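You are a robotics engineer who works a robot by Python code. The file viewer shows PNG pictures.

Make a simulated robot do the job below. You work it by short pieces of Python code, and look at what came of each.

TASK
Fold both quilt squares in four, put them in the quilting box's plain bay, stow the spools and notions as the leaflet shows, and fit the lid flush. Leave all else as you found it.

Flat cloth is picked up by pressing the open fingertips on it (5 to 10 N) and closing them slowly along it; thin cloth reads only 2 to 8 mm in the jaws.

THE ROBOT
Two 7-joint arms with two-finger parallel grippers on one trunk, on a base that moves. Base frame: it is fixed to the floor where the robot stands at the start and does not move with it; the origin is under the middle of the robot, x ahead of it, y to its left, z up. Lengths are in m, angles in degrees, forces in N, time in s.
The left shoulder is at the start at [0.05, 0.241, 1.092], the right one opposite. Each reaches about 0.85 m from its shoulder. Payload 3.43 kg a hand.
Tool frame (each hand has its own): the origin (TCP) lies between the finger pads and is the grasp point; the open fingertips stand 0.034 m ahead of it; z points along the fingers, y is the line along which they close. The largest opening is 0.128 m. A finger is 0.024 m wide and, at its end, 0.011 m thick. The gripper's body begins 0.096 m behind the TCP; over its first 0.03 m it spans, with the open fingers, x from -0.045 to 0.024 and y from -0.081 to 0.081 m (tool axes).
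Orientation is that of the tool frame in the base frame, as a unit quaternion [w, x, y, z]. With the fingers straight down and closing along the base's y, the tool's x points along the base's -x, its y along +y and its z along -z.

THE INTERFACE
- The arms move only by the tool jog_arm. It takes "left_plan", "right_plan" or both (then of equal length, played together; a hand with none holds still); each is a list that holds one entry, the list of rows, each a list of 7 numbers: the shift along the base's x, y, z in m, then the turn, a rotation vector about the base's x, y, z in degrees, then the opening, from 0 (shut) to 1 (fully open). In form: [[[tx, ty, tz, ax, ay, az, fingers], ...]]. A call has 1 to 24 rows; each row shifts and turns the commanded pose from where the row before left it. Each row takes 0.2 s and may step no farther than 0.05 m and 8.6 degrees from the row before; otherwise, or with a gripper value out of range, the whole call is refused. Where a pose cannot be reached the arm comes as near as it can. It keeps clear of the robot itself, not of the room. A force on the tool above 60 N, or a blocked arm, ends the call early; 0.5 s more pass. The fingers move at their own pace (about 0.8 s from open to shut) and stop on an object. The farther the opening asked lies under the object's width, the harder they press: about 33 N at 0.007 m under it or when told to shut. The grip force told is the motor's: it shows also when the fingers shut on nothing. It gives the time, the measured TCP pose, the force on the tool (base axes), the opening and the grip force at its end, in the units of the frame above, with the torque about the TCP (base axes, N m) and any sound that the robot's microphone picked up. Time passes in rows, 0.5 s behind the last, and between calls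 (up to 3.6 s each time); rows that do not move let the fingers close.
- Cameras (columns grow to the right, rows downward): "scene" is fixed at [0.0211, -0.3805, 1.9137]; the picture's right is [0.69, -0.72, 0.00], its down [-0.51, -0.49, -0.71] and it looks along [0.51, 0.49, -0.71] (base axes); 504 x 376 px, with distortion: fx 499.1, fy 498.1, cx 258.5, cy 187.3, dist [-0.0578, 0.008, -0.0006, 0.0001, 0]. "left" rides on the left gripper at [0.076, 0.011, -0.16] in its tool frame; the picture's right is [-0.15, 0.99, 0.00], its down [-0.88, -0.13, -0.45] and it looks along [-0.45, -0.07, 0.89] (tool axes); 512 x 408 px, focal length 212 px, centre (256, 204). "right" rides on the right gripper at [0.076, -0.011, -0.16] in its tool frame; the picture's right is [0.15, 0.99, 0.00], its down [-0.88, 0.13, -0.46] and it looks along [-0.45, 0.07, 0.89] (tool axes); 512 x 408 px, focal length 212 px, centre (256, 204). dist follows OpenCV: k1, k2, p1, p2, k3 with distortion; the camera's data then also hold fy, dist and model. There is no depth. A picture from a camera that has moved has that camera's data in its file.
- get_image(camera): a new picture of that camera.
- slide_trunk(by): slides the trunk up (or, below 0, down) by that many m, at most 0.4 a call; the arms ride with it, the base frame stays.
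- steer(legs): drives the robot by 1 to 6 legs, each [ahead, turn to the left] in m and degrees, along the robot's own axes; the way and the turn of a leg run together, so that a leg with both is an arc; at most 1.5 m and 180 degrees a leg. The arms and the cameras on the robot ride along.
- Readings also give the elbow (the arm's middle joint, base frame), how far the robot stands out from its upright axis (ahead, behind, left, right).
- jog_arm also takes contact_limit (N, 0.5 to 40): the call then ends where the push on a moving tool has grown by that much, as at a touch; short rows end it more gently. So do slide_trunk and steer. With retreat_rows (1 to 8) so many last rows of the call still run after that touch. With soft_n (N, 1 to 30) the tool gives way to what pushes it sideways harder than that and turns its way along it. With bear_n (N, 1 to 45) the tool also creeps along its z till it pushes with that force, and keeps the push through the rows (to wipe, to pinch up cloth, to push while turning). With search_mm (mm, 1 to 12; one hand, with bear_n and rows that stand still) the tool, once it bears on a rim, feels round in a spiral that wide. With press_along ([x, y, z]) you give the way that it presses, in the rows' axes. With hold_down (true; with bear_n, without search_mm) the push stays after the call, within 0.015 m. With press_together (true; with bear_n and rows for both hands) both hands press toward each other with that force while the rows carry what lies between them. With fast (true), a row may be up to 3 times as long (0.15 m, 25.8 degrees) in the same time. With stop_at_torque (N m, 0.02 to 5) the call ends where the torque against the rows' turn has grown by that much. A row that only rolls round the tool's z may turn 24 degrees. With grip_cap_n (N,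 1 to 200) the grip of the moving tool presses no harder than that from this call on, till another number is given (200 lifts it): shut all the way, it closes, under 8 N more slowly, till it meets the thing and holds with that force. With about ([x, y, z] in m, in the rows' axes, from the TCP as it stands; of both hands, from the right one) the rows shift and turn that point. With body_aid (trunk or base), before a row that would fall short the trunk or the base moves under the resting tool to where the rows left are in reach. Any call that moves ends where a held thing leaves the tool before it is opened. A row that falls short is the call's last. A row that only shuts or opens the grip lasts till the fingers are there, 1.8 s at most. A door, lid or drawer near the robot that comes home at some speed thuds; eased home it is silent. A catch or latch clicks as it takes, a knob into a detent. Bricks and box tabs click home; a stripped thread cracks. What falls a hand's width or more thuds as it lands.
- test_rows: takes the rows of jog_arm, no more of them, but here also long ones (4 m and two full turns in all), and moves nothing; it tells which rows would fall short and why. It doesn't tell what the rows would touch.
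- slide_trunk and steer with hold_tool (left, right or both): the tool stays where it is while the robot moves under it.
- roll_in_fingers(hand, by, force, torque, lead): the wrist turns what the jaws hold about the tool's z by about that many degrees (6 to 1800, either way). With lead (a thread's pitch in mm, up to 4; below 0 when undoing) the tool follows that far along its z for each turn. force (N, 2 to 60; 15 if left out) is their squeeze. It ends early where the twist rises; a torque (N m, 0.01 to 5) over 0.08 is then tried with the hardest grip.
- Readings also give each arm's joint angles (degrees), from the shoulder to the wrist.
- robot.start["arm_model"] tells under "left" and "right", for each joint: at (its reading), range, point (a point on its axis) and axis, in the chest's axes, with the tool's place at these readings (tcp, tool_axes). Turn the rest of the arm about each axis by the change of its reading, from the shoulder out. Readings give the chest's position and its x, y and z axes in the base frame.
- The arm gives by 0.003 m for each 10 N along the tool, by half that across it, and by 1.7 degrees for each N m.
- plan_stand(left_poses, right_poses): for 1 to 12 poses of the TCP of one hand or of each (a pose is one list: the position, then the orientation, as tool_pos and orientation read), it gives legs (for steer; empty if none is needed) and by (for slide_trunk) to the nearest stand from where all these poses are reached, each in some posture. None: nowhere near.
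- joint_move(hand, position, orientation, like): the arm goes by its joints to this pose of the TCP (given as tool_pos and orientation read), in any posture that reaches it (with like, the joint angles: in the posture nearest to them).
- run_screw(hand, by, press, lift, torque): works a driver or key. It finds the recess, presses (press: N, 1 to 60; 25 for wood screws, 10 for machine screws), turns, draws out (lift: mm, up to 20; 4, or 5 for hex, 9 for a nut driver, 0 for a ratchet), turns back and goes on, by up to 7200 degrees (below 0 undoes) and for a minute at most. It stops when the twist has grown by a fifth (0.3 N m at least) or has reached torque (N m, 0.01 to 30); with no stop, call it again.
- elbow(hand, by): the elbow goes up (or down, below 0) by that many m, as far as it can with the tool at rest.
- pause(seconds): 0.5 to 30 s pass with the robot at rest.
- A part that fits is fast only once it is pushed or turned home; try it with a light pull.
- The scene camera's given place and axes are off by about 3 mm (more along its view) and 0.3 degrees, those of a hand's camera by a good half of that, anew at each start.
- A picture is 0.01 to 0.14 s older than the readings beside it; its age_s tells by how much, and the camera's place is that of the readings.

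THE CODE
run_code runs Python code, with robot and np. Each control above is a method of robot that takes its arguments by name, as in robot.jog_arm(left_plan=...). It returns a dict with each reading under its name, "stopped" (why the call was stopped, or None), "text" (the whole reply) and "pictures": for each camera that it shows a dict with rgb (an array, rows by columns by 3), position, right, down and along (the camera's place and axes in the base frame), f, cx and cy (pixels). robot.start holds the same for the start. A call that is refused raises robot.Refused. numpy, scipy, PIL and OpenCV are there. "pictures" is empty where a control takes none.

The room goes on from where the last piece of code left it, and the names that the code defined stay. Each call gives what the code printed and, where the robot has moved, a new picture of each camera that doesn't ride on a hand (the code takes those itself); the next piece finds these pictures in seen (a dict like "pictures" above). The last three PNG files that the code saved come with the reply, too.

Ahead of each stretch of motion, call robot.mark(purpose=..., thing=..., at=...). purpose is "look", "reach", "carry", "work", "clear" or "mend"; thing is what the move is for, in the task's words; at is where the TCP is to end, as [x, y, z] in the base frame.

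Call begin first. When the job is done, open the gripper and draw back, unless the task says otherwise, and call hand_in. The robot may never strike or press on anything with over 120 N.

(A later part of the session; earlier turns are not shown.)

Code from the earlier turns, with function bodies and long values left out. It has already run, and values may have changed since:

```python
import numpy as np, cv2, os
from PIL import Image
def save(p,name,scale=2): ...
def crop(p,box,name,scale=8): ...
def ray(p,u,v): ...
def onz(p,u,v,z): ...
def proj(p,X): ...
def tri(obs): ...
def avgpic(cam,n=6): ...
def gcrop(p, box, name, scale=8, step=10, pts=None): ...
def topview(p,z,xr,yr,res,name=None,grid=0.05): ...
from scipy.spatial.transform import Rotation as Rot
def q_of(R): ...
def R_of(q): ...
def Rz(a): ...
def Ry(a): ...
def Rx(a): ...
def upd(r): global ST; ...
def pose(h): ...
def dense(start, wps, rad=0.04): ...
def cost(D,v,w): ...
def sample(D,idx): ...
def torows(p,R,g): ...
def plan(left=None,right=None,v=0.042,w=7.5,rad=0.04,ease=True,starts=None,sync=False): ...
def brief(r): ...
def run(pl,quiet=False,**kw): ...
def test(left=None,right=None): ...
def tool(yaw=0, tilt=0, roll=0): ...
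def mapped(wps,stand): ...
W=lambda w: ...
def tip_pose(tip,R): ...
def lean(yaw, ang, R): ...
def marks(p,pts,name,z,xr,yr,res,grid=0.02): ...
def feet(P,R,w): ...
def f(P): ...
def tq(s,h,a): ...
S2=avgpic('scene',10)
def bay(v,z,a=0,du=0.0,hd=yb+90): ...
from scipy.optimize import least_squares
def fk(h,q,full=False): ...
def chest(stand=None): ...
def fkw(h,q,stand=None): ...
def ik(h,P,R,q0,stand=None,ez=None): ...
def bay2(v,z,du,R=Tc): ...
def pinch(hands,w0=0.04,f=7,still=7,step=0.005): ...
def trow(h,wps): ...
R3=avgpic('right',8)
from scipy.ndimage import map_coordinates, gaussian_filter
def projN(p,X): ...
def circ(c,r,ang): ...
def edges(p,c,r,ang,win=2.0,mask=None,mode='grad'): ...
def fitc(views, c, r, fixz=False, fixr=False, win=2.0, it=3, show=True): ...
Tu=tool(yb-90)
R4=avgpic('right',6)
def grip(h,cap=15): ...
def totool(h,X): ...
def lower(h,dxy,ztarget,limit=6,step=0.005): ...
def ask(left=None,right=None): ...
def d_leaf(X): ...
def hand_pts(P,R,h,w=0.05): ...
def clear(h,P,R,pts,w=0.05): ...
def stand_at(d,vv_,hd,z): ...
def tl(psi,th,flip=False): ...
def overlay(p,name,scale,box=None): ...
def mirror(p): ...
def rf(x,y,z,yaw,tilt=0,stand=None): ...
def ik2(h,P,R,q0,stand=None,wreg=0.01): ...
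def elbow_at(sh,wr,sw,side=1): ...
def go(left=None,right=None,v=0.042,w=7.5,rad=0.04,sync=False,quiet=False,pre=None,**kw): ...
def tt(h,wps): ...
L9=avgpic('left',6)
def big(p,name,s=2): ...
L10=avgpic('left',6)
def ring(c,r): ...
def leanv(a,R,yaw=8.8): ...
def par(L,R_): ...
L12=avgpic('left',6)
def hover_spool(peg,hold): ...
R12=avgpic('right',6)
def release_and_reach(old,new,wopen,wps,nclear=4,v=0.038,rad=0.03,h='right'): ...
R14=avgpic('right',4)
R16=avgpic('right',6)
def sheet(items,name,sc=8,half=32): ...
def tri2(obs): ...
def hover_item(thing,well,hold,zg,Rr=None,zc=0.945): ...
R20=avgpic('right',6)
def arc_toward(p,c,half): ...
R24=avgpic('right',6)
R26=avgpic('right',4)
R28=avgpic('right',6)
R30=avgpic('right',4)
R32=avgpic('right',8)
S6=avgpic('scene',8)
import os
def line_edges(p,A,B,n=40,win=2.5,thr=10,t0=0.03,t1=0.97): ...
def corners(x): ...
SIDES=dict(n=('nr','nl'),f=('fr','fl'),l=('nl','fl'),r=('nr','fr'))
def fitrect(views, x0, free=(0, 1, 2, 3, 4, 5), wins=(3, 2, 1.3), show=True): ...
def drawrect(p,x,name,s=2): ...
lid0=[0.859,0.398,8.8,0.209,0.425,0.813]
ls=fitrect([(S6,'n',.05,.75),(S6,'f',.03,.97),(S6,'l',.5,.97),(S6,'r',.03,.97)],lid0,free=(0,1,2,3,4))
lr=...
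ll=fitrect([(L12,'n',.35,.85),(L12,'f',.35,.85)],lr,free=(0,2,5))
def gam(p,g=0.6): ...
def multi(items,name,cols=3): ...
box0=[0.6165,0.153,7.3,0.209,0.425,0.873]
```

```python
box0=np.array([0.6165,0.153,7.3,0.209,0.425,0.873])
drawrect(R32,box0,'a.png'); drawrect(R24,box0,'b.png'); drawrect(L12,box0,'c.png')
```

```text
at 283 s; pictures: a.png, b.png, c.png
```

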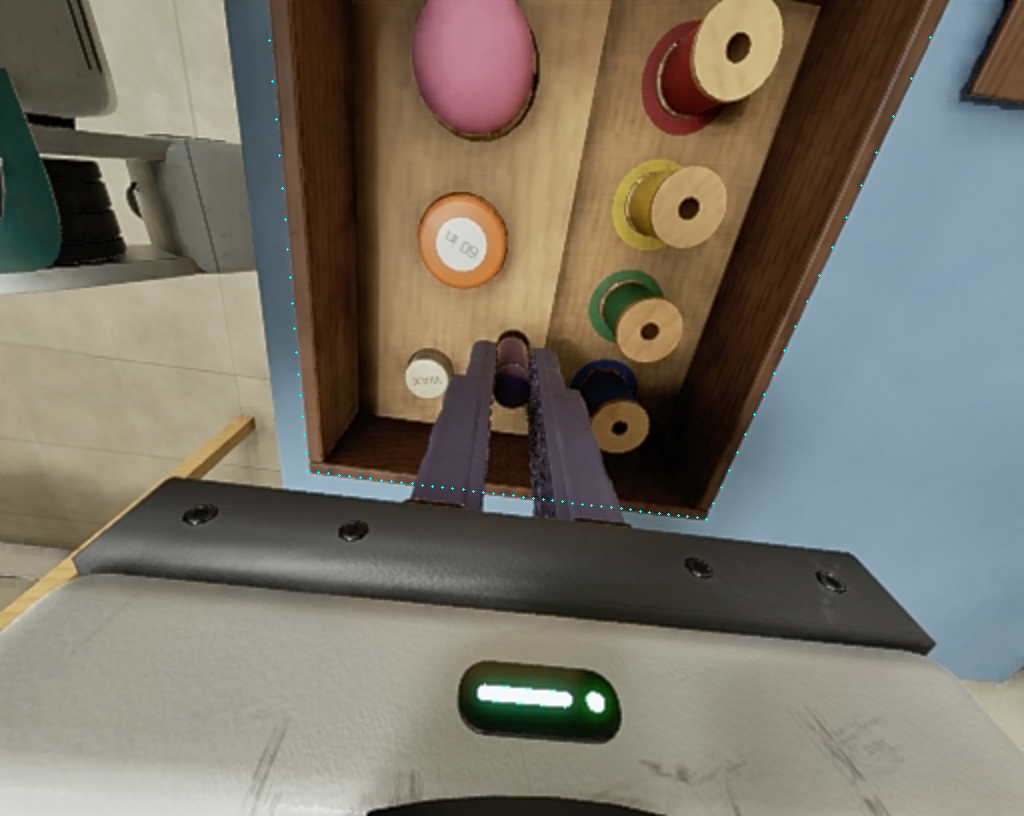

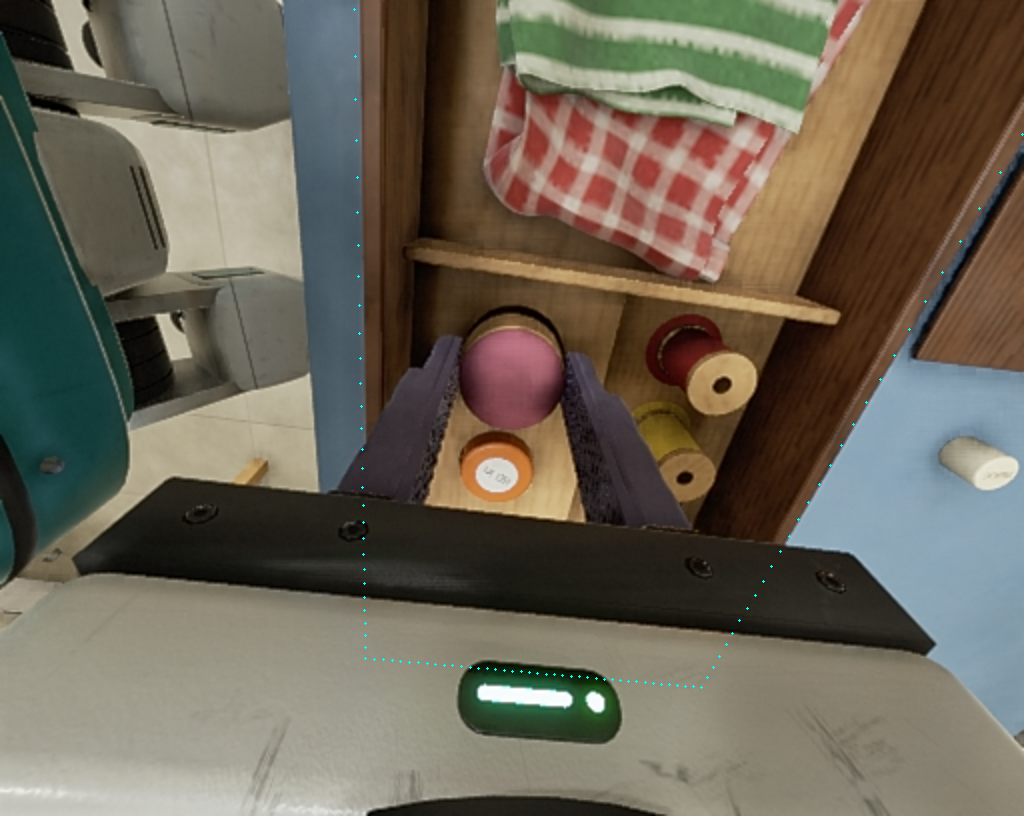

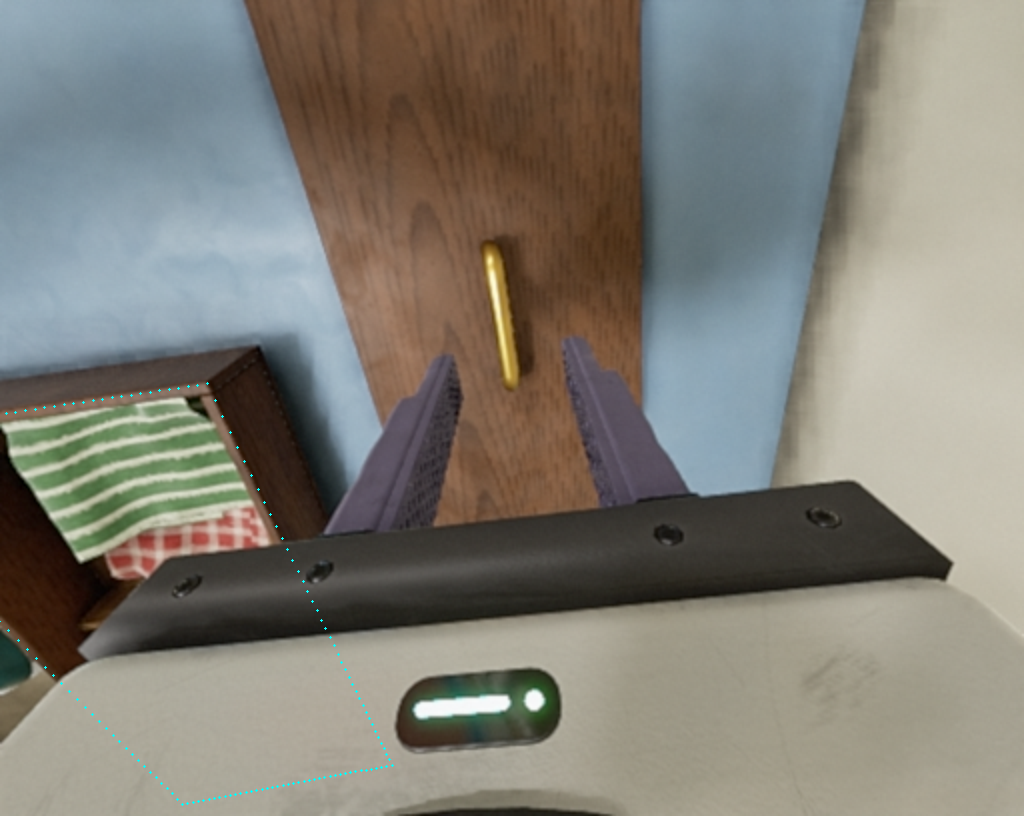

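```python
VR=[(R32,'n',.03,.4),(R32,'f',.03,.4),(R32,'r',.03,.2),(R32,'r',.82,.97),
    (R24,'n',.35,.7),(R24,'f',.25,.42),(R28,'n',.03,.35),(R28,'f',.08,.25),(R28,'r',.68,.97),
    (R20,'n',.15,.55),(R20,'f',.05,.4),(R16,'n',.28,.62),(R16,'f',.35,.7),(R12,'f',.12,.5),(R30,'r',.35,.97)]
b1=fitrect(VR,[0.617,0.152,7.3,0.208,0.425,0.871],free=(0,1,2,3,5),wins=(3,2,1.3))
print(corners(b1))
VL=[(L10,'r',.03,.97),(L10,'n',.02,.15),(L9,'r',.2,.97)]
b2=fitrect(VL,b1,free=(0,1,2),wins=(3,2,1.3))
b3=fitrect([(L12,'l',.35,.97),(L12,'f',.72,.97)],b1,free=(0,1,2),wins=(2.5,2,1.3))
gcrop(gam(L12),(235,110,275,205),'a.png',10)
gcrop(gam(R4),(415,190,495,280),'b.png',8)
gcrop(gam(S6),(245,158,285,190),'c.png',20)
```

```text
[0.6181 0.1511 7.1    0.2096 0.425  0.8717] [('n', 40, 0.11), ('f', 40, -0.15), ('r', 40, 0.23), ('r', 40, -0.06), ('n', 39, -0.23), ('f', 31, 0.18), ('n', 40, 0.33), ('f', 40, 0.04), ('r', 40, -0.22), ('n', 38, -0.05), ('f', 31, 0.08), ('n', 40, -0.25), ('f', 34, -0.02), ('f', 35, -0.06), ('r', 21, 0.96)]
{'nl': array([0.4879, 0.349 , 0.8717]), 'fl': array([0.6958, 0.3749, 0.8717]), 'fr': array([ 0.7484, -0.0469,  0.8717]), 'nr': array([ 0.5404, -0.0728,  0.8717])}
[0.6163 0.1514 7.1027 0.2096 0.425  0.8717] [('r', 40, 0.1), ('n', 39, 0.0), ('r', 40, -0.11)]
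[0.5369 0.144  7.0266 0.2096 0.425  0.8717] [('l', 32, 0.01), ('f', 0, None)]
at 283 s; pictures: a.png, b.png, c.png
```

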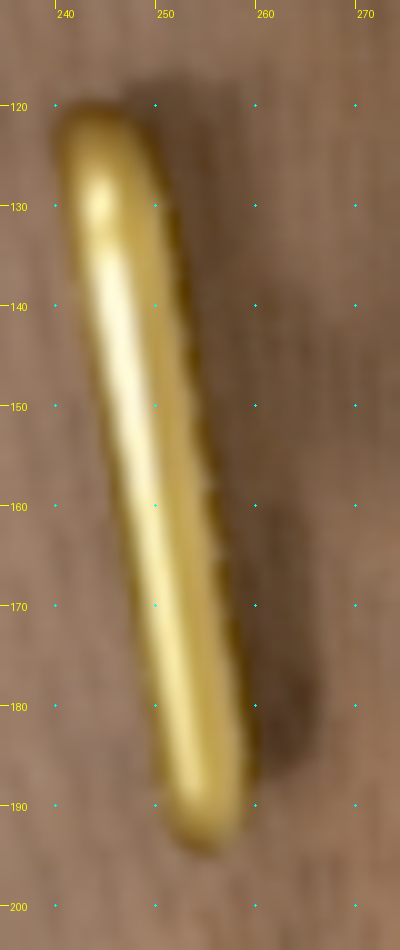

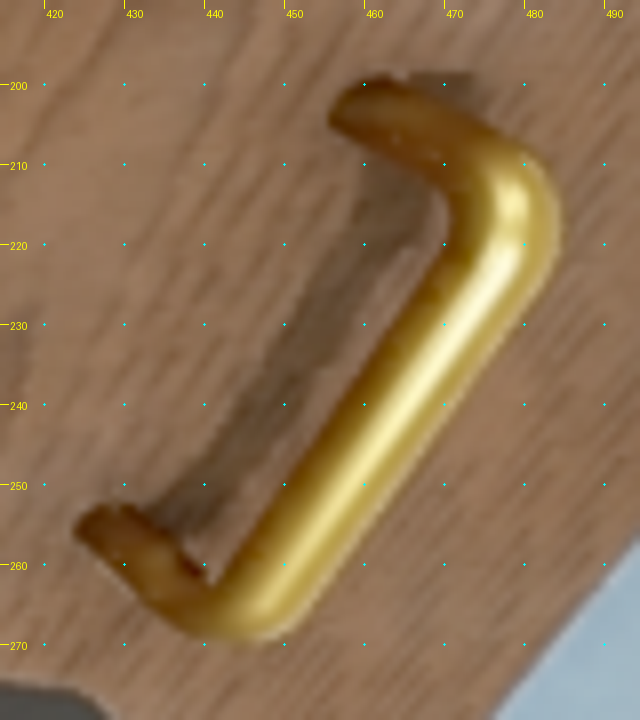

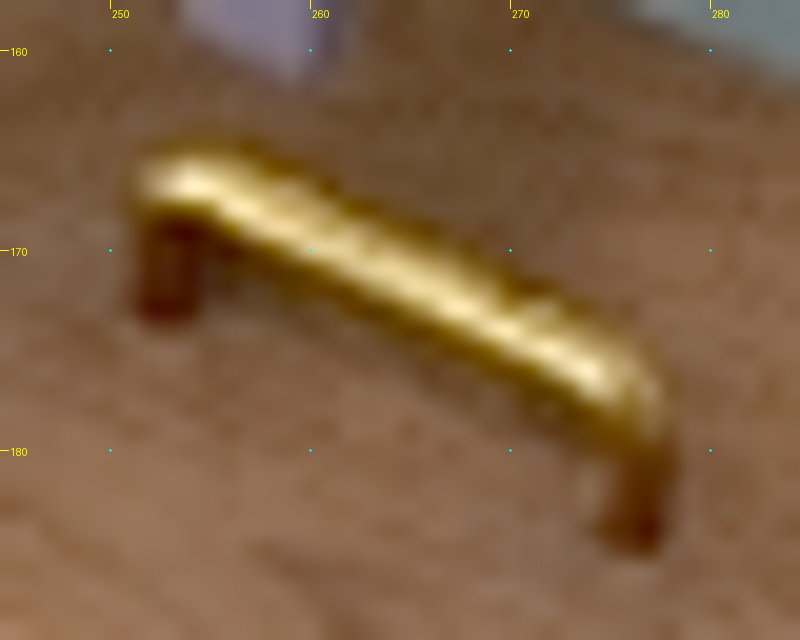

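```python
def onplane(p,u,v,X0,n):
    o,d=ray(p,u,v); return o+d*((X0-o)@n)/(d@n)
nL=Rz(8.7)@[1,0,0]; X0=np.array([0.863,0.398,0.812])
print('R4 bar',onplane(R4,461,243,X0,nL),'posts',onplane(R4,461,203,X0,nL),onplane(R4,429,256,X0,nL))
print('scene bar',onplane(S6,265,171.2,np.array([0.859,0.399,0.812]),nL),'posts',onplane(S6,252.8,172.6,np.array([0.859,0.399,0.812]),nL),onplane(S6,276.2,184,np.array([0.859,0.399,0.812]),nL))
for z in (0.838,0.842):
    a=onz(L12,244.3,119.5,z); b=onz(L12,255.3,195,z); print(z,a,b,(a+b)/2,np.linalg.norm(a-b), onz(L12,250.7,157,z), np.linalg.norm(onz(L12,245.7,157.7,z)-onz(L12,255.7,156.3,z)))
# left edge of box in L12
bl=fitrect([(L12,'l',.35,.97)],b1,free=(4,),wins=(2.5,2,1.3)); 
vb_=Rz(7.1)@[0,1,0]
print('box length via L12', (bl[4]+b1[4])/2)
bs=fitrect([(S6,'l',.3,.97),(S6,'f',.55,.97),(S2,'l',.05,.97),(S2,'f',.03,.97),(S2,'r',.03,.97)],[0.6145,0.156,7.3,0.2096,0.425,0.8717],free=(0,1,2,4),wins=(2,1.5,1.0))
ls=fitrect([(S6,'n',.05,.75),(S6,'f',.03,.97),(S6,'l',.5,.97),(S6,'r',.03,.97)],[0.86,0.399,9,0.211,0.43,0.812],free=(0,1,2,3,4))
drawrect(S2,bs,'a.png',3)
```

```text
R4 bar [0.8624 0.4018 0.8425] posts [0.8558 0.4451 0.8144] [0.8692 0.3573 0.8159]
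scene bar [0.8592 0.3974 0.8472] posts [0.8521 0.4442 0.8156] [0.8658 0.3548 0.8153]
0.838 [0.856  0.4502 0.838 ] [0.87   0.3508 0.838 ] [0.863  0.4005 0.838 ] 0.10041966773423107 [0.8636 0.4049 0.838 ] 0.01312505566949774
0.842 [0.8558 0.4506 0.842 ] [0.8696 0.3526 0.842 ] [0.8627 0.4016 0.842 ] 0.09894831729123865 [0.8633 0.4059 0.842 ] 0.012932747161519688
[0.6181 0.1511 7.1    0.2096 0.4307 0.8717] [('l', 32, -0.0)]
box length via L12 0.4278531697515172
[0.6147 0.1587 7.3973 0.2096 0.4219 0.8717] [('l', 34, 0.04), ('f', 39, -0.03), ('l', 38, -0.03), ('f', 40, 0.02), ('r', 40, -0.01)]
[0.859  0.3995 9.0842 0.2129 0.4312 0.812 ] [('n', 40, 0.0), ('f', 36, -0.01), ('l', 40, 0.0), ('r', 27, -0.03)]
at 283 s; pictures: a.png
```

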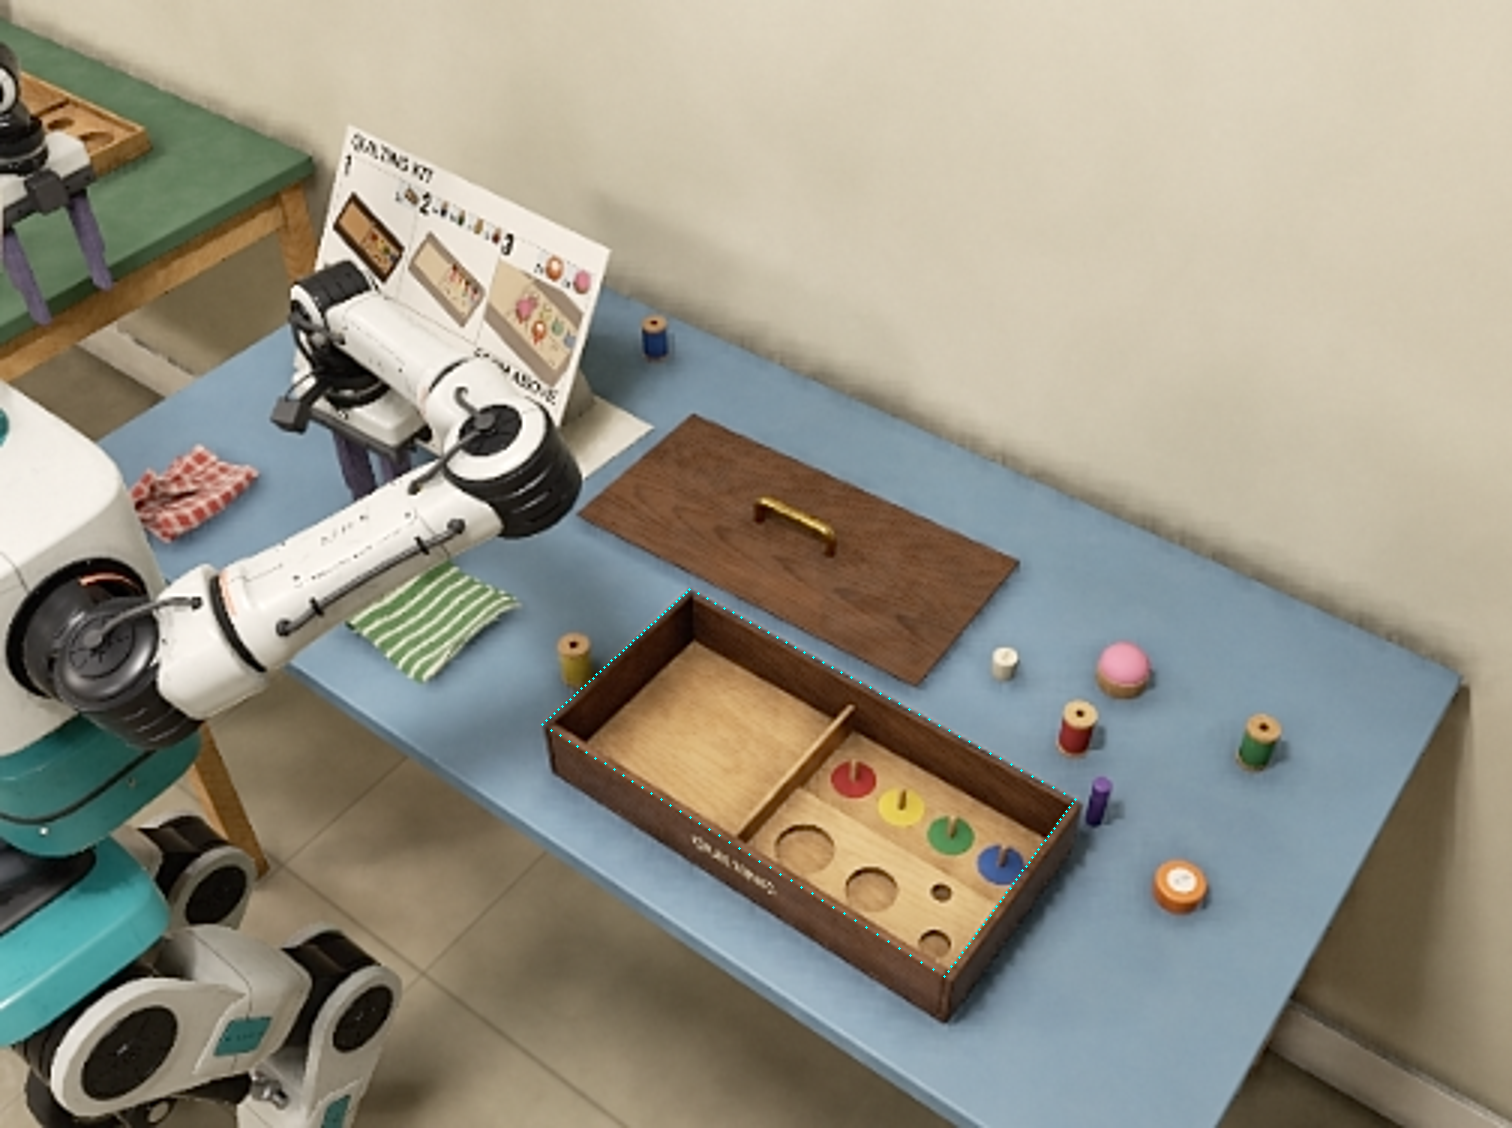

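```python
Rw=Rot.from_rotvec(np.radians(30)*(Rz(7.3)@[1,0,0])).as_matrix()@Tu
print(Rw[:,2])
p0,R0_=pose('right')
wr=[(p0+[0,0,0.075],Tu,W(.026)),(np.array([0.662,-0.175,0.945]),Rw,W(.06))]
Rl=leanv(6,tool(-81.3),8.7)
PL=np.array([0.8628,0.3995,0.843])-Rl@[0,0,0.0105]
wl=[(PL+[0,0,0.04],Rl,W(.045)),(PL,Rl,W(.034))]
assert tt('right',wr) and tt('left',wl)
pr_=[[0,0,0,0,0,0,W(.026)]]*2+plan(right=wr,v=0.032,rad=0.03,starts={'right':(p0,R0_,W(.026))})['right']
pl_=plan(left=wl,v=0.018)['left']
print(len(pr_),len(pl_),PL)
robot.mark(purpose='clear',thing='needle case',at=[float(x) for x in wr[-1][0]])
r=run({'right':pr_[:5]},quiet=True)
if not r['stopped']:
    robot.mark(purpose='reach',thing='lid',at=[float(x) for x in PL])
    r=run(par(pl_,pr_[5:]))
L13=avgpic('left',6); R34=avgpic('right',8); big(L13,'L13.png'); big(R34,'R34.png')
```

```text
[-0.0635  0.4959 -0.866 ]
   every row is in reach
   every row is in reach
11 7 [0.8617 0.3993 0.8534]
t=286.9 stopped=None
 left p=[0.8618, 0.3994, 0.8537] F=[-0.7, -1.1, 2.0] w=0.0360 gf=0.1 j=[92.6, 12.3, -99.0, 40.1, 95.7, -81.1, -66.0] el=[0.543, 0.454, 1.104]
 right p=[0.6626, -0.1748, 0.9439] F=[-1.5, 2.5, 1.3] w=0.0600 gf=0.0 j=[95.7, 94.7, -84.9, 114.1, -58.7, 86.7, -63.5] el=[0.417, -0.432, 1.094]
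 left joints allow a turn about the tool's z of: [100.0, -240.0] | right joints allow a turn about the tool's z of: [230.0, -110.0]
at 287 s; pictures: scene, L13.png, R34.png
```

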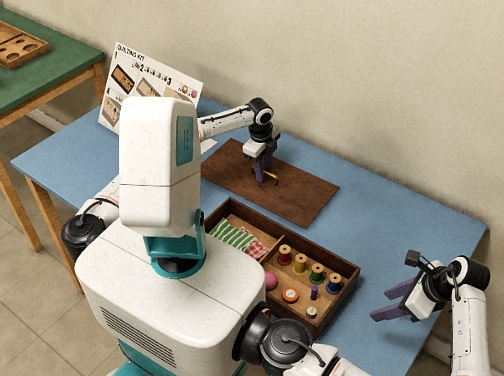

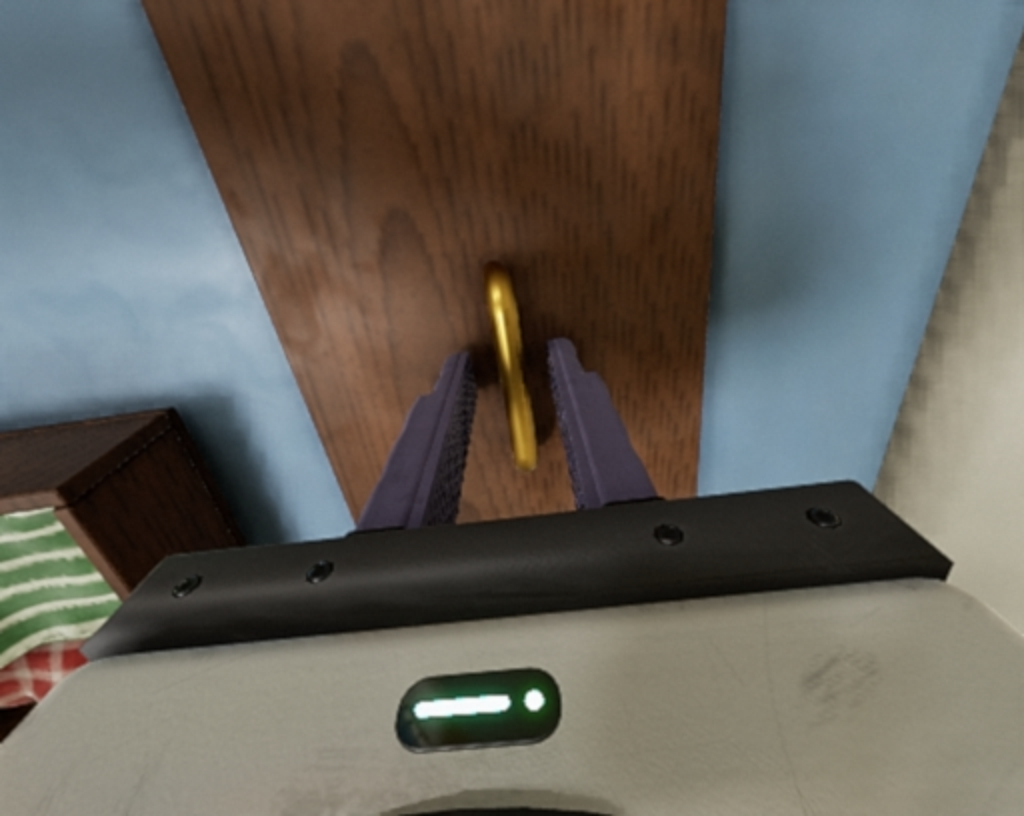

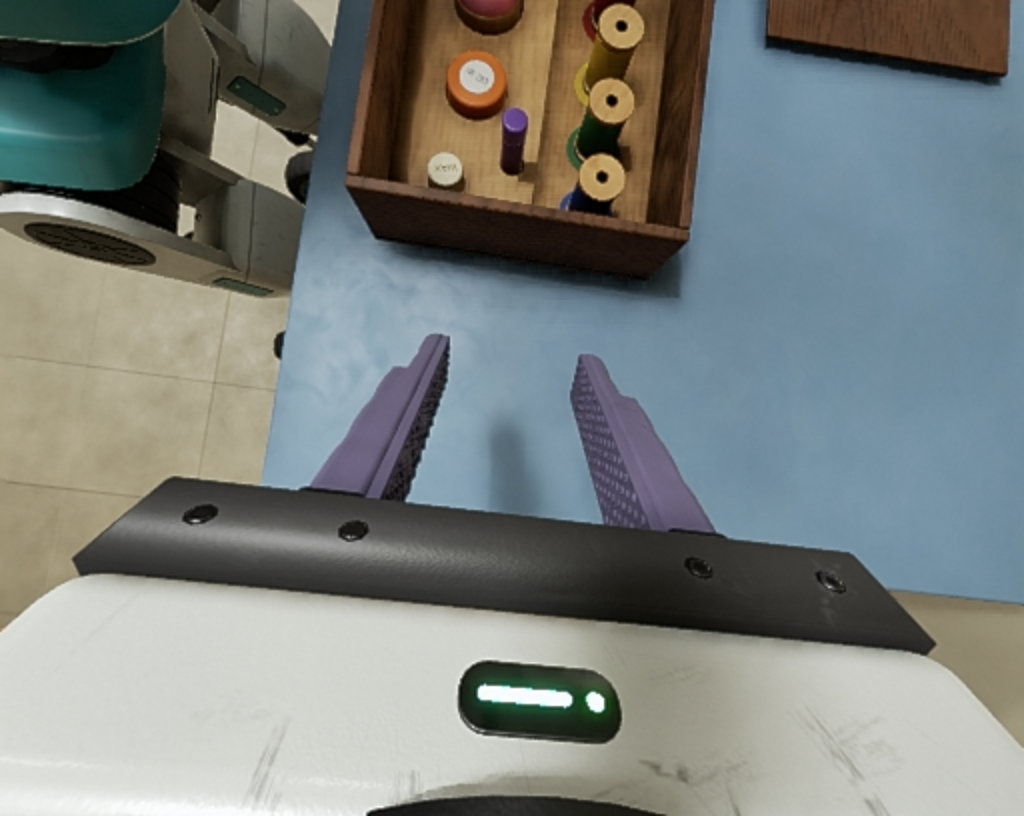

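```python
S7=avgpic('scene',8)
r=grip('left',45)
L14=avgpic('left',6); S8=avgpic('scene',8); R35=avgpic('right',8)
print(pose('left')[0])
x0=[0.863,0.399,8.6,0.209,0.428,0.812]
la=fitrect([(L13,'n',.45,.8),(L13,'f',.45,.8)],x0,free=(0,2,3))
lb=fitrect([(L14,'n',.45,.8),(L14,'f',.45,.8)],x0,free=(0,2,3))
fitrect([(L13,'n',.45,.8),(L13,'f',.45,.8),(L12,'n',.35,.85),(L12,'f',.35,.85)],x0,free=(0,2,3,5))
for S_ in (S7,S8): fitrect([(S_,'n',.05,.75),(S_,'f',.03,.5),(S_,'f',.85,.97),(S_,'l',.5,.97),(S_,'r',.03,.97)],ls,free=(0,1,2,3,4))
bw=fitrect([(R35,'n',.02,.25),(R35,'f',.02,.25),(R35,'r',.03,.97)],b1,free=(0,1,2,3),wins=(2.5,1.5,1.2))
multi([(gam(R35),(160,70,210,125),12,[proj(R35,x) for x in corners(bw).values()]),(gam(R35),(310,95,360,150),12,[proj(R35,x) for x in corners(bw).values()])],'a.png')
multi([(gam(R35),(375,5,425,45),12,None),(gam(R35),(462,15,512,55),12,None)],'b.png')
```

```text
grip 0.0114 33.2 [0.5, -0.8, 2.7] None
[0.862  0.3996 0.8537]
[0.8632 0.399  8.4663 0.2074 0.428  0.812 ] [('n', 40, -0.02), ('f', 39, -0.03)]
[0.8621 0.399  8.4645 0.2075 0.428  0.812 ] [('n', 40, 0.0), ('f', 39, -0.02)]
[0.8633 0.399  8.4832 0.2105 0.428  0.809 ] [('n', 40, -0.0), ('f', 39, -0.03), ('n', 40, -0.01), ('f', 40, -0.0)]
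[0.8591 0.3996 9.0846 0.2127 0.431  0.812 ] [('n', 40, -0.01), ('f', 40, 0.01), ('f', 35, -0.02), ('l', 40, 0.0), ('r', 40, -0.01)]
[0.858  0.3995 9.0694 0.2127 0.4309 0.812 ] [('n', 40, -0.0), ('f', 40, -0.01), ('f', 34, -0.01), ('l', 40, -0.0), ('r', 40, -0.01)]
[0.6167 0.1509 7.2902 0.2099 0.425  0.8717] [('n', 40, -0.01), ('f', 40, 0.01), ('r', 40, -0.01)]
at 287 s; pictures: scene, a.png, b.png
```

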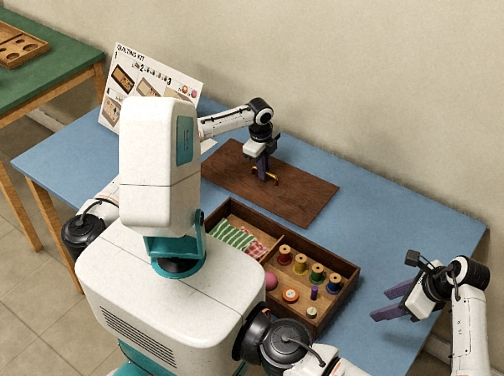

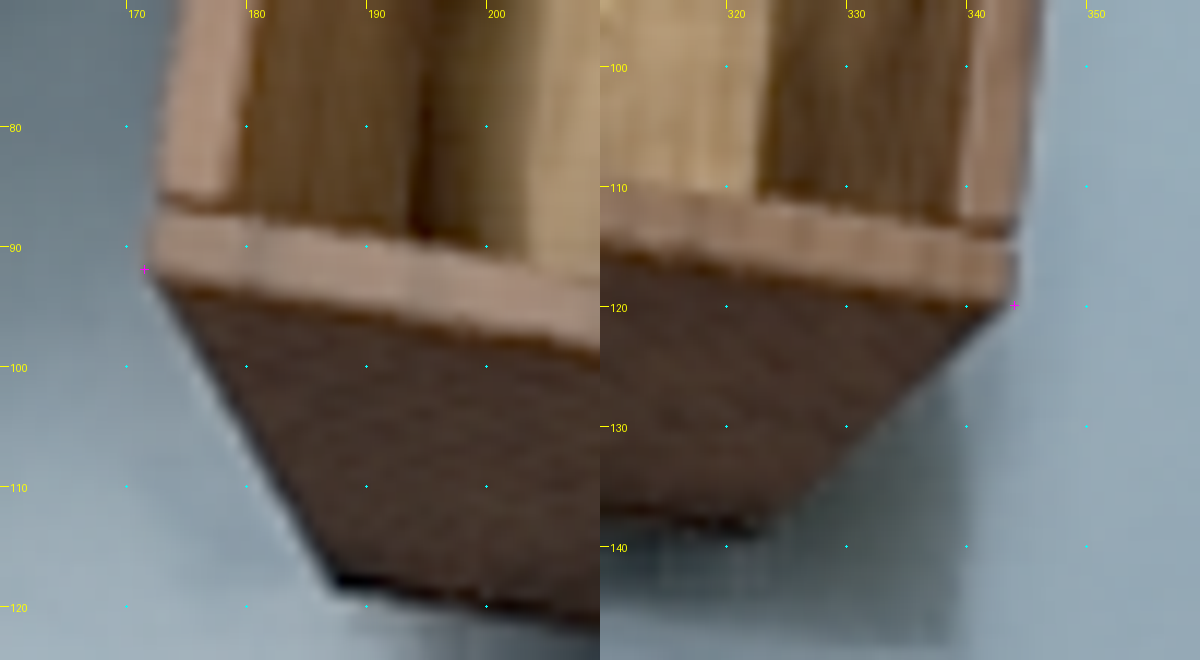

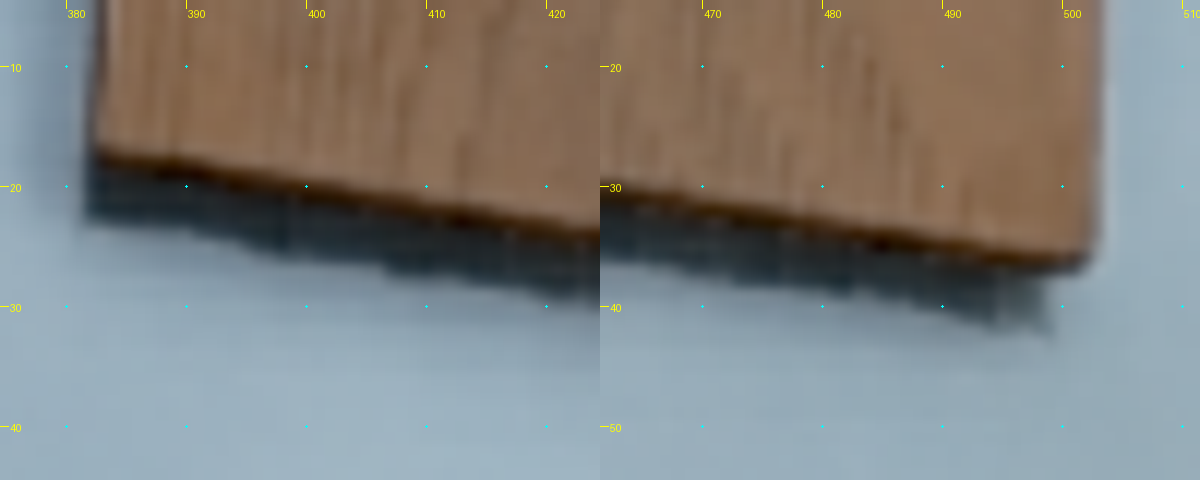

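```python
pL,RL=pose('left'); pL0=pL.copy(); RL0=RL.copy()
Rl2=Rz(-1.65)@Rl
T=pL+[-0.2434,-0.245,0]
robot.mark(purpose='carry',thing='lid',at=[float(T[0]),float(T[1]),float(pL[2]+0.0645)])
r=go(left=[(pL+[0,-0.003,0.10],Rl,0),(T+[0,0,0.105],Rl2,0),(T+[0,0,0.077],Rl2,0)],v=0.026,rad=0.025)
L15=avgpic('left',6); S9=avgpic('scene',10); R36=avgpic('right',8); big(L15,'L15.png'); big(R36,'R36.png'); gcrop(S9,(190,170,380,350),'a.png',6)
```

```text
t=291.7 stopped=None
 left p=[0.6178, 0.1548, 0.9308] F=[-3.4, -0.5, -3.8] w=0.0114 gf=32.5 j=[110.2, 11.2, -96.0, 106.8, 102.5, -82.1, -1.0] el=[0.528, 0.445, 1.198]
 right p=[0.6624, -0.1751, 0.9437] F=[-0.5, 2.6, 1.9] w=0.0600 gf=0.2 j=[95.7, 94.8, -84.9, 114.2, -58.8, 86.7, -63.5] el=[0.417, -0.433, 1.095]
 left joints allow a turn about the tool's z of: [170.0, -210.0]
at 292 s; pictures: scene, L15.png, R36.png, a.png
```

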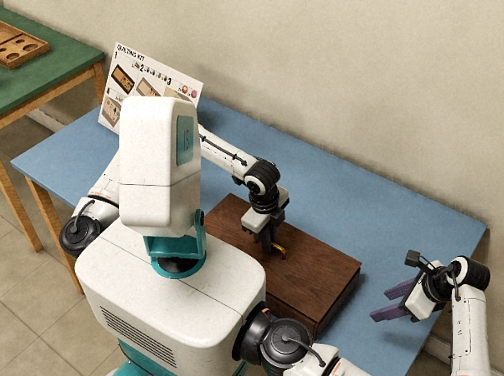

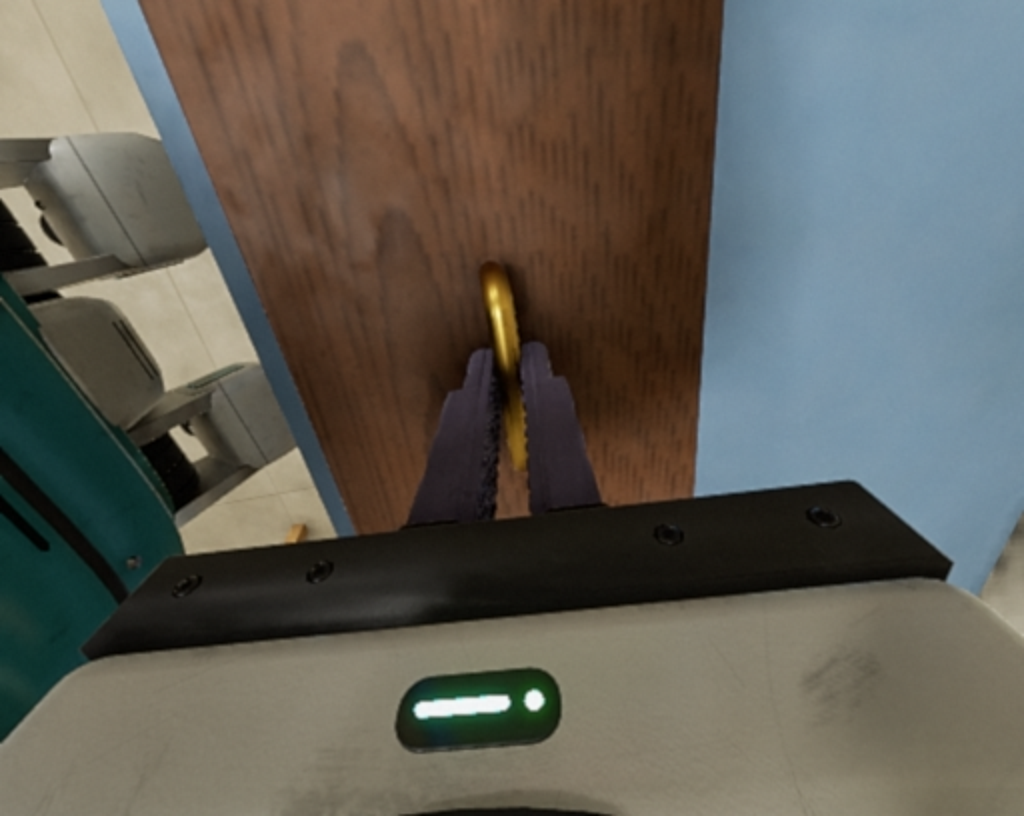

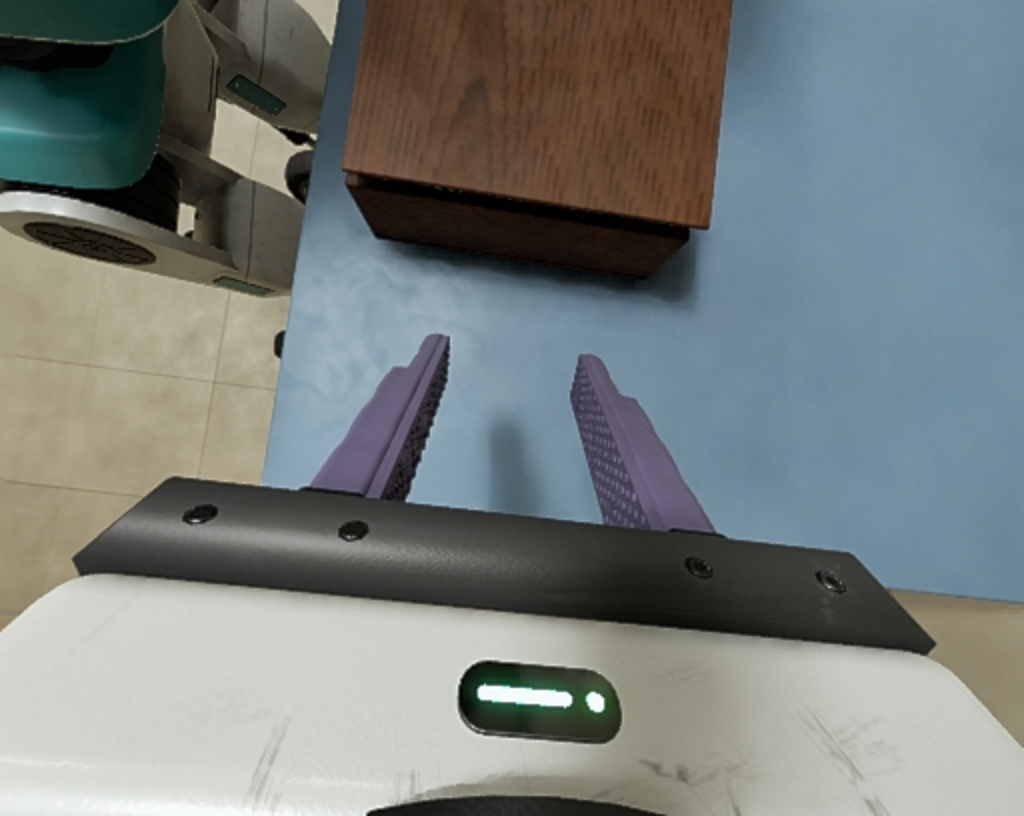

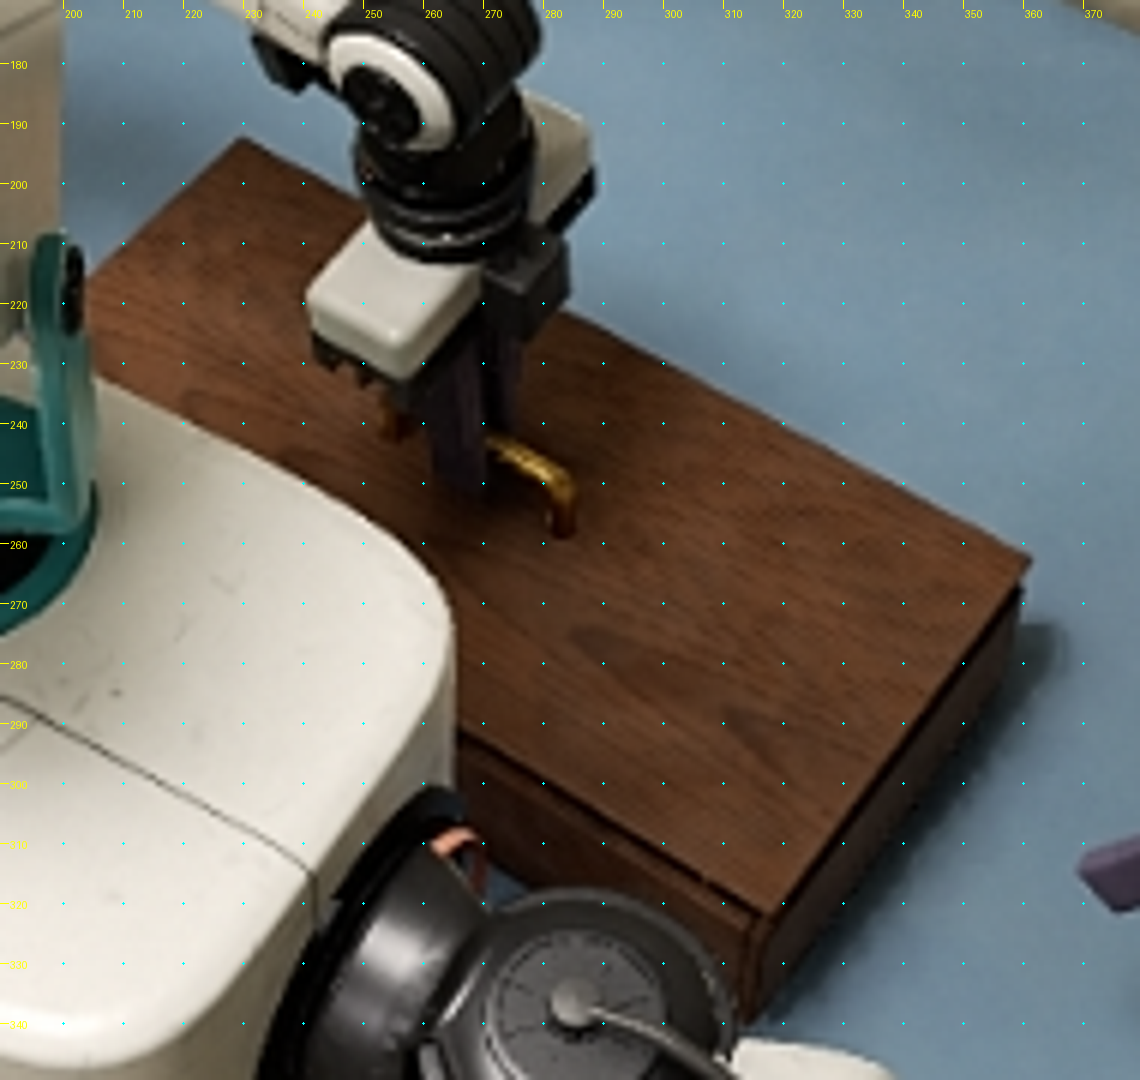

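```python
p_,R_=pose('left'); dR=R_@RL0.T; print('hand turn',np.degrees(Rot.from_matrix(dR).as_rotvec()),'shift',p_-pL0)
lc=p_+dR@(np.array([0.8621,0.399,0.812])-pL0); print('pred lid centre',lc)
print('left cam'); fitrect([(L15,'n',.45,.8),(L15,'f',.45,.8)],[lc[0],lc[1],6.8,0.2075,0.428,lc[2]],free=(0,2,3))
print('right cam: box, lid')
bw=fitrect([(R35,'n',.02,.25),(R35,'f',.02,.25),(R35,'r',.03,.97)],b1,free=(0,1,2,3),wins=(2.5,1.5,1.2))
for z in (0.886,0.8875,0.889):
    lw=fitrect([(R36,'n',.02,.22),(R36,'f',.02,.25),(R36,'r',.03,.97)],[0.617,0.151,7.2,0.21,0.425,z],free=(0,1,2,3),wins=(3,1.5,1.2))
    print('   diff nr,fr',(corners(lw)['nr']-corners(bw)['nr']).round(4),(corners(lw)['fr']-corners(bw)['fr']).round(4))
print('scene: box, lid')
bs=fitrect([(S8,'l',.3,.97),(S8,'f',.03,.97)],[0.6152,0.1547,7.4,0.2096,0.430,0.8717],free=(0,1,2),wins=(2,1.5,1.0))
for z in (0.886,0.8875,0.889):
    l2=fitrect([(S9,'l',.4,.97),(S9,'f',.03,.5),(S9,'f',.85,.97)],[0.6152,0.1547,7.4,0.2096,0.430,z],free=(0,1,2),wins=(2,1.5,1.0))
    print('   diff fl,fr',(corners(l2)['fl']-corners(bs)['fl']).round(4),(corners(l2)['fr']-corners(bs)['fr']).round(4))
multi([(gam(R36),(160,70,210,125),12,[proj(R36,x) for x in list(corners(bw).values())+list(corners(lw).values())]),(gam(R36),(315,95,365,150),12,[proj(R36,x) for x in list(corners(bw).values())+list(corners(lw).values())])],'a.png')
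```

```text
hand turn [-0.4836 -0.1164 -1.4826] shift [-0.2442 -0.2448  0.0771]
pred lid centre [0.618  0.1538 0.8891]
left cam
[0.6181 0.1538 7.0424 0.2067 0.428  0.8891] [('n', 40, -0.01), ('f', 39, -0.01)]
right cam: box, lid
[0.6167 0.1509 7.2902 0.2099 0.425  0.8717] [('n', 40, -0.01), ('f', 40, 0.01), ('r', 40, -0.01)]
[0.6168 0.152  7.4339 0.2061 0.425  0.886 ] [('n', 40, -0.0), ('f', 13, 0.02), ('r', 40, -0.02)]
   diff nr,fr [0.0026 0.0011 0.0143] [-0.0013  0.0012  0.0143]
[0.6198 0.1515 7.429  0.2106 0.425  0.8875] [('n', 39, -0.0), ('f', 40, 0.01), ('r', 39, -0.01)]
   diff nr,fr [0.0033 0.0004 0.0158] [0.0039 0.001  0.0158]
[0.6224 0.151  7.4501 0.204  0.425  0.889 ] [('n', 23, -0.06), ('f', 40, 0.0), ('r', 39, -0.01)]
   diff nr,fr [0.0093 0.0002 0.0173] [0.0033 0.0001 0.0173]
scene: box, lid
[0.6151 0.1548 7.3992 0.2096 0.43   0.8717] [('l', 33, 0.01), ('f', 40, 0.0)]
[0.6189 0.1545 7.8351 0.2096 0.43   0.886 ] [('l', 37, -0.01), ('f', 40, 0.0), ('f', 40, -0.03)]
   diff fl,fr [0.0021 0.0003 0.0143] [0.0053 0.0007 0.0143]
[0.6179 0.1534 7.8351 0.2096 0.43   0.8875] [('l', 37, -0.01), ('f', 40, 0.0), ('f', 40, -0.03)]
   diff fl,fr [ 0.0011 -0.0008  0.0158] [ 0.0043 -0.0004  0.0158]
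[0.6169 0.1523 7.8365 0.2096 0.43   0.889 ] [('l', 37, -0.01), ('f', 40, 0.01), ('f', 40, -0.03)]
   diff fl,fr [ 0.0001 -0.0019  0.0173] [ 0.0033 -0.0015  0.0173]
at 292 s; pictures: a.png
```

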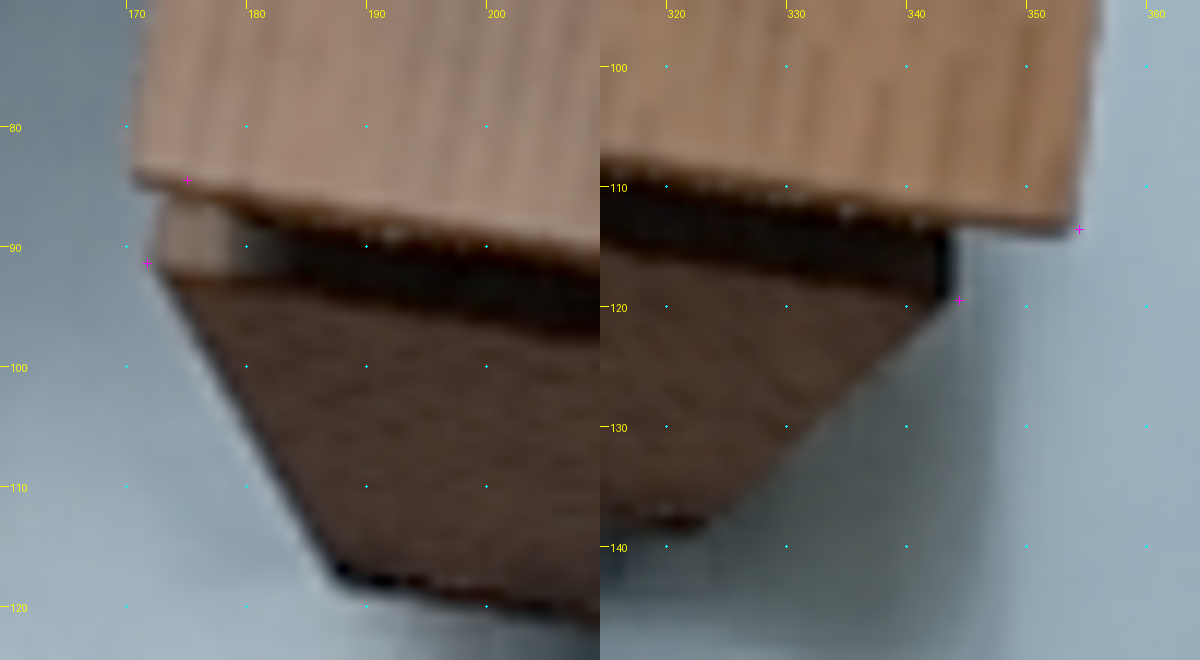

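```python
def lidcorners(b,y):
    du,dv,dyaw,dz,pit,rol=y; R=Rz(b[2]); c=np.array([b[0],b[1],b[5]])+R@[du,dv,dz]
    Q=R@Rot.from_rotvec(np.radians([pit,rol,dyaw])).as_matrix()
    return {k:c+Q@[a*b[3]/2,bb*b[4]/2,0] for k,(a,bb) in dict(nl=(-1,1),fl=(1,1),fr=(1,-1),nr=(-1,-1)).items()}
def jointfit(views,y0,prior=None,wins=(3,2,1.3)):
    y=np.array(y0,float)
    for win in wins:
        E=[]
        for p,b,sd,a,t in views:
            C=lidcorners(b,y); E.append((p,b,sd,[ray(p,*e) for e in line_edges(p,C[SIDES[sd][0]],C[SIDES[sd][1]],win=win,t0=a,t1=t)]))
        def parts(y):
            out=[]
            for p,b,sd,rs in E:
                C=lidcorners(b,y); A,B=C[SIDES[sd][0]],C[SIDES[sd][1]]
                nrm=np.cross(A-p['position'],B-p['position']); nrm/=np.linalg.norm(nrm)
                out.append(np.array([(d@nrm)*p['f'] for o,d in rs]))
            return out
        res=lambda y: np.concatenate(parts(y)+([prior(y)] if prior else []))
        s=least_squares(res,y,loss='cauchy',f_scale=0.3,x_scale=[1e-3,1e-3,.3,1e-3,.3,.3]); y=s.x
    print('du,dv,dz mm',(y[[0,1,3]]*1000).round(1),'yaw,pitch,roll',y[[2,4,5]].round(2),[(e[2],len(q),round(float(np.median(q)),2)) for e,q in zip(E,parts(y))])
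    return y
# reference rims with the same length in both cameras
bw2=bw.copy(); bw2[4]=0.429; bw2[:2]+=(Rz(bw[2])@[0,0.002,0])[:2]
bs2=bs.copy(); bs2[4]=0.429; bs2[:2]+=(Rz(bs[2])@[0,0.0005,0])[:2]
def views(Rp_,Sp_): return [(Rp_,bw2,'n',.02,.22),(Rp_,bw2,'f',.02,.25),(Rp_,bw2,'r',.03,.97),(Sp_,bs2,'l',.4,.97),(Sp_,bs2,'f',.03,.5),(Sp_,bs2,'f',.85,.97)]
y=jointfit(views(R36,S9),[0.0025,0,0.25,0.0155,-0.4,0])
y2=jointfit(views(R36,S9),[0.0025,0,0.25,0.0155,-0.4,0],prior=lambda y:np.array([(y[5]+0.1)*0.6]*40))
print(pose('left'), Rl2, np.degrees(Rot.from_matrix(pose('left')[1]@Rl2.T).as_rotvec()), np.degrees(Rot.from_matrix(RL0@Rl.T).as_rotvec()))
```

```text
du,dv,dz mm [ 3.  -0.4 15.4] yaw,pitch,roll [ 0.19 -0.37  0.02] [('n', 39, -0.0), ('f', 40, 0.03), ('r', 39, 0.0), ('l', 36, -0.01), ('f', 40, -0.04), ('f', 40, -0.03)]
du,dv,dz mm [ 2.9 -0.4 15.3] yaw,pitch,roll [ 0.17 -0.38 -0.07] [('n', 39, -0.01), ('f', 40, 0.04), ('r', 39, 0.0), ('l', 36, -0.02), ('f', 40, -0.05), ('f', 40, -0.04)]
(array([0.6178, 0.1548, 0.9308]), array([[-0.1255,  0.9866,  0.1043],
       [ 0.9921,  0.1255,  0.0066],
       [-0.0066,  0.1043, -0.9945]])) [[-0.1227  0.987   0.1037]
 [ 0.9924  0.1221  0.0128]
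 [-0.      0.1045 -0.9945]] [-0.3761 -0.0359  0.1588] [ 0.1071  0.0765 -0.0084]
at 292 s; pictures: none, as the robot has not moved
```

```python
Rbx=Rz(7.3)
d=Rbx@[-0.0027,0.0001,-0.002]; a=Rbx@[0.37,0,-0.18]
r=run({'left':[[*map(float,d),*map(float,a),0]]})
S10=avgpic('scene',10); R37=avgpic('right',8)
y=jointfit(views(R37,S10),[0.0003,0,0.05,0.0135,0,0])
```

```text
t=292.4 stopped=None
 left p=[0.615, 0.1545, 0.9288] F=[-2.3, -0.9, -2.7] w=0.0114 gf=33.2 j=[110.3, 10.7, -96.2, 107.1, 102.4, -82.4, -0.8] el=[0.529, 0.442, 1.198]
 right p=[0.6625, -0.1752, 0.9437] F=[-1.1, 2.5, 1.5] w=0.0600 gf=0.1 j=[95.7, 94.8, -84.9, 114.2, -58.8, 86.7, -63.5] el=[0.417, -0.433, 1.095]
 left joints allow a turn about the tool's z of: [170.0, -210.0]
du,dv,dz mm [ 0.2  0.4 13.3] yaw,pitch,roll [-0.34  0.39 -0.14] [('n', 40, -0.01), ('f', 40, 0.05), ('r', 40, -0.0), ('l', 37, -0.01), ('f', 40, -0.03), ('f', 40, -0.01)]
at 292 s; pictures: scene
```

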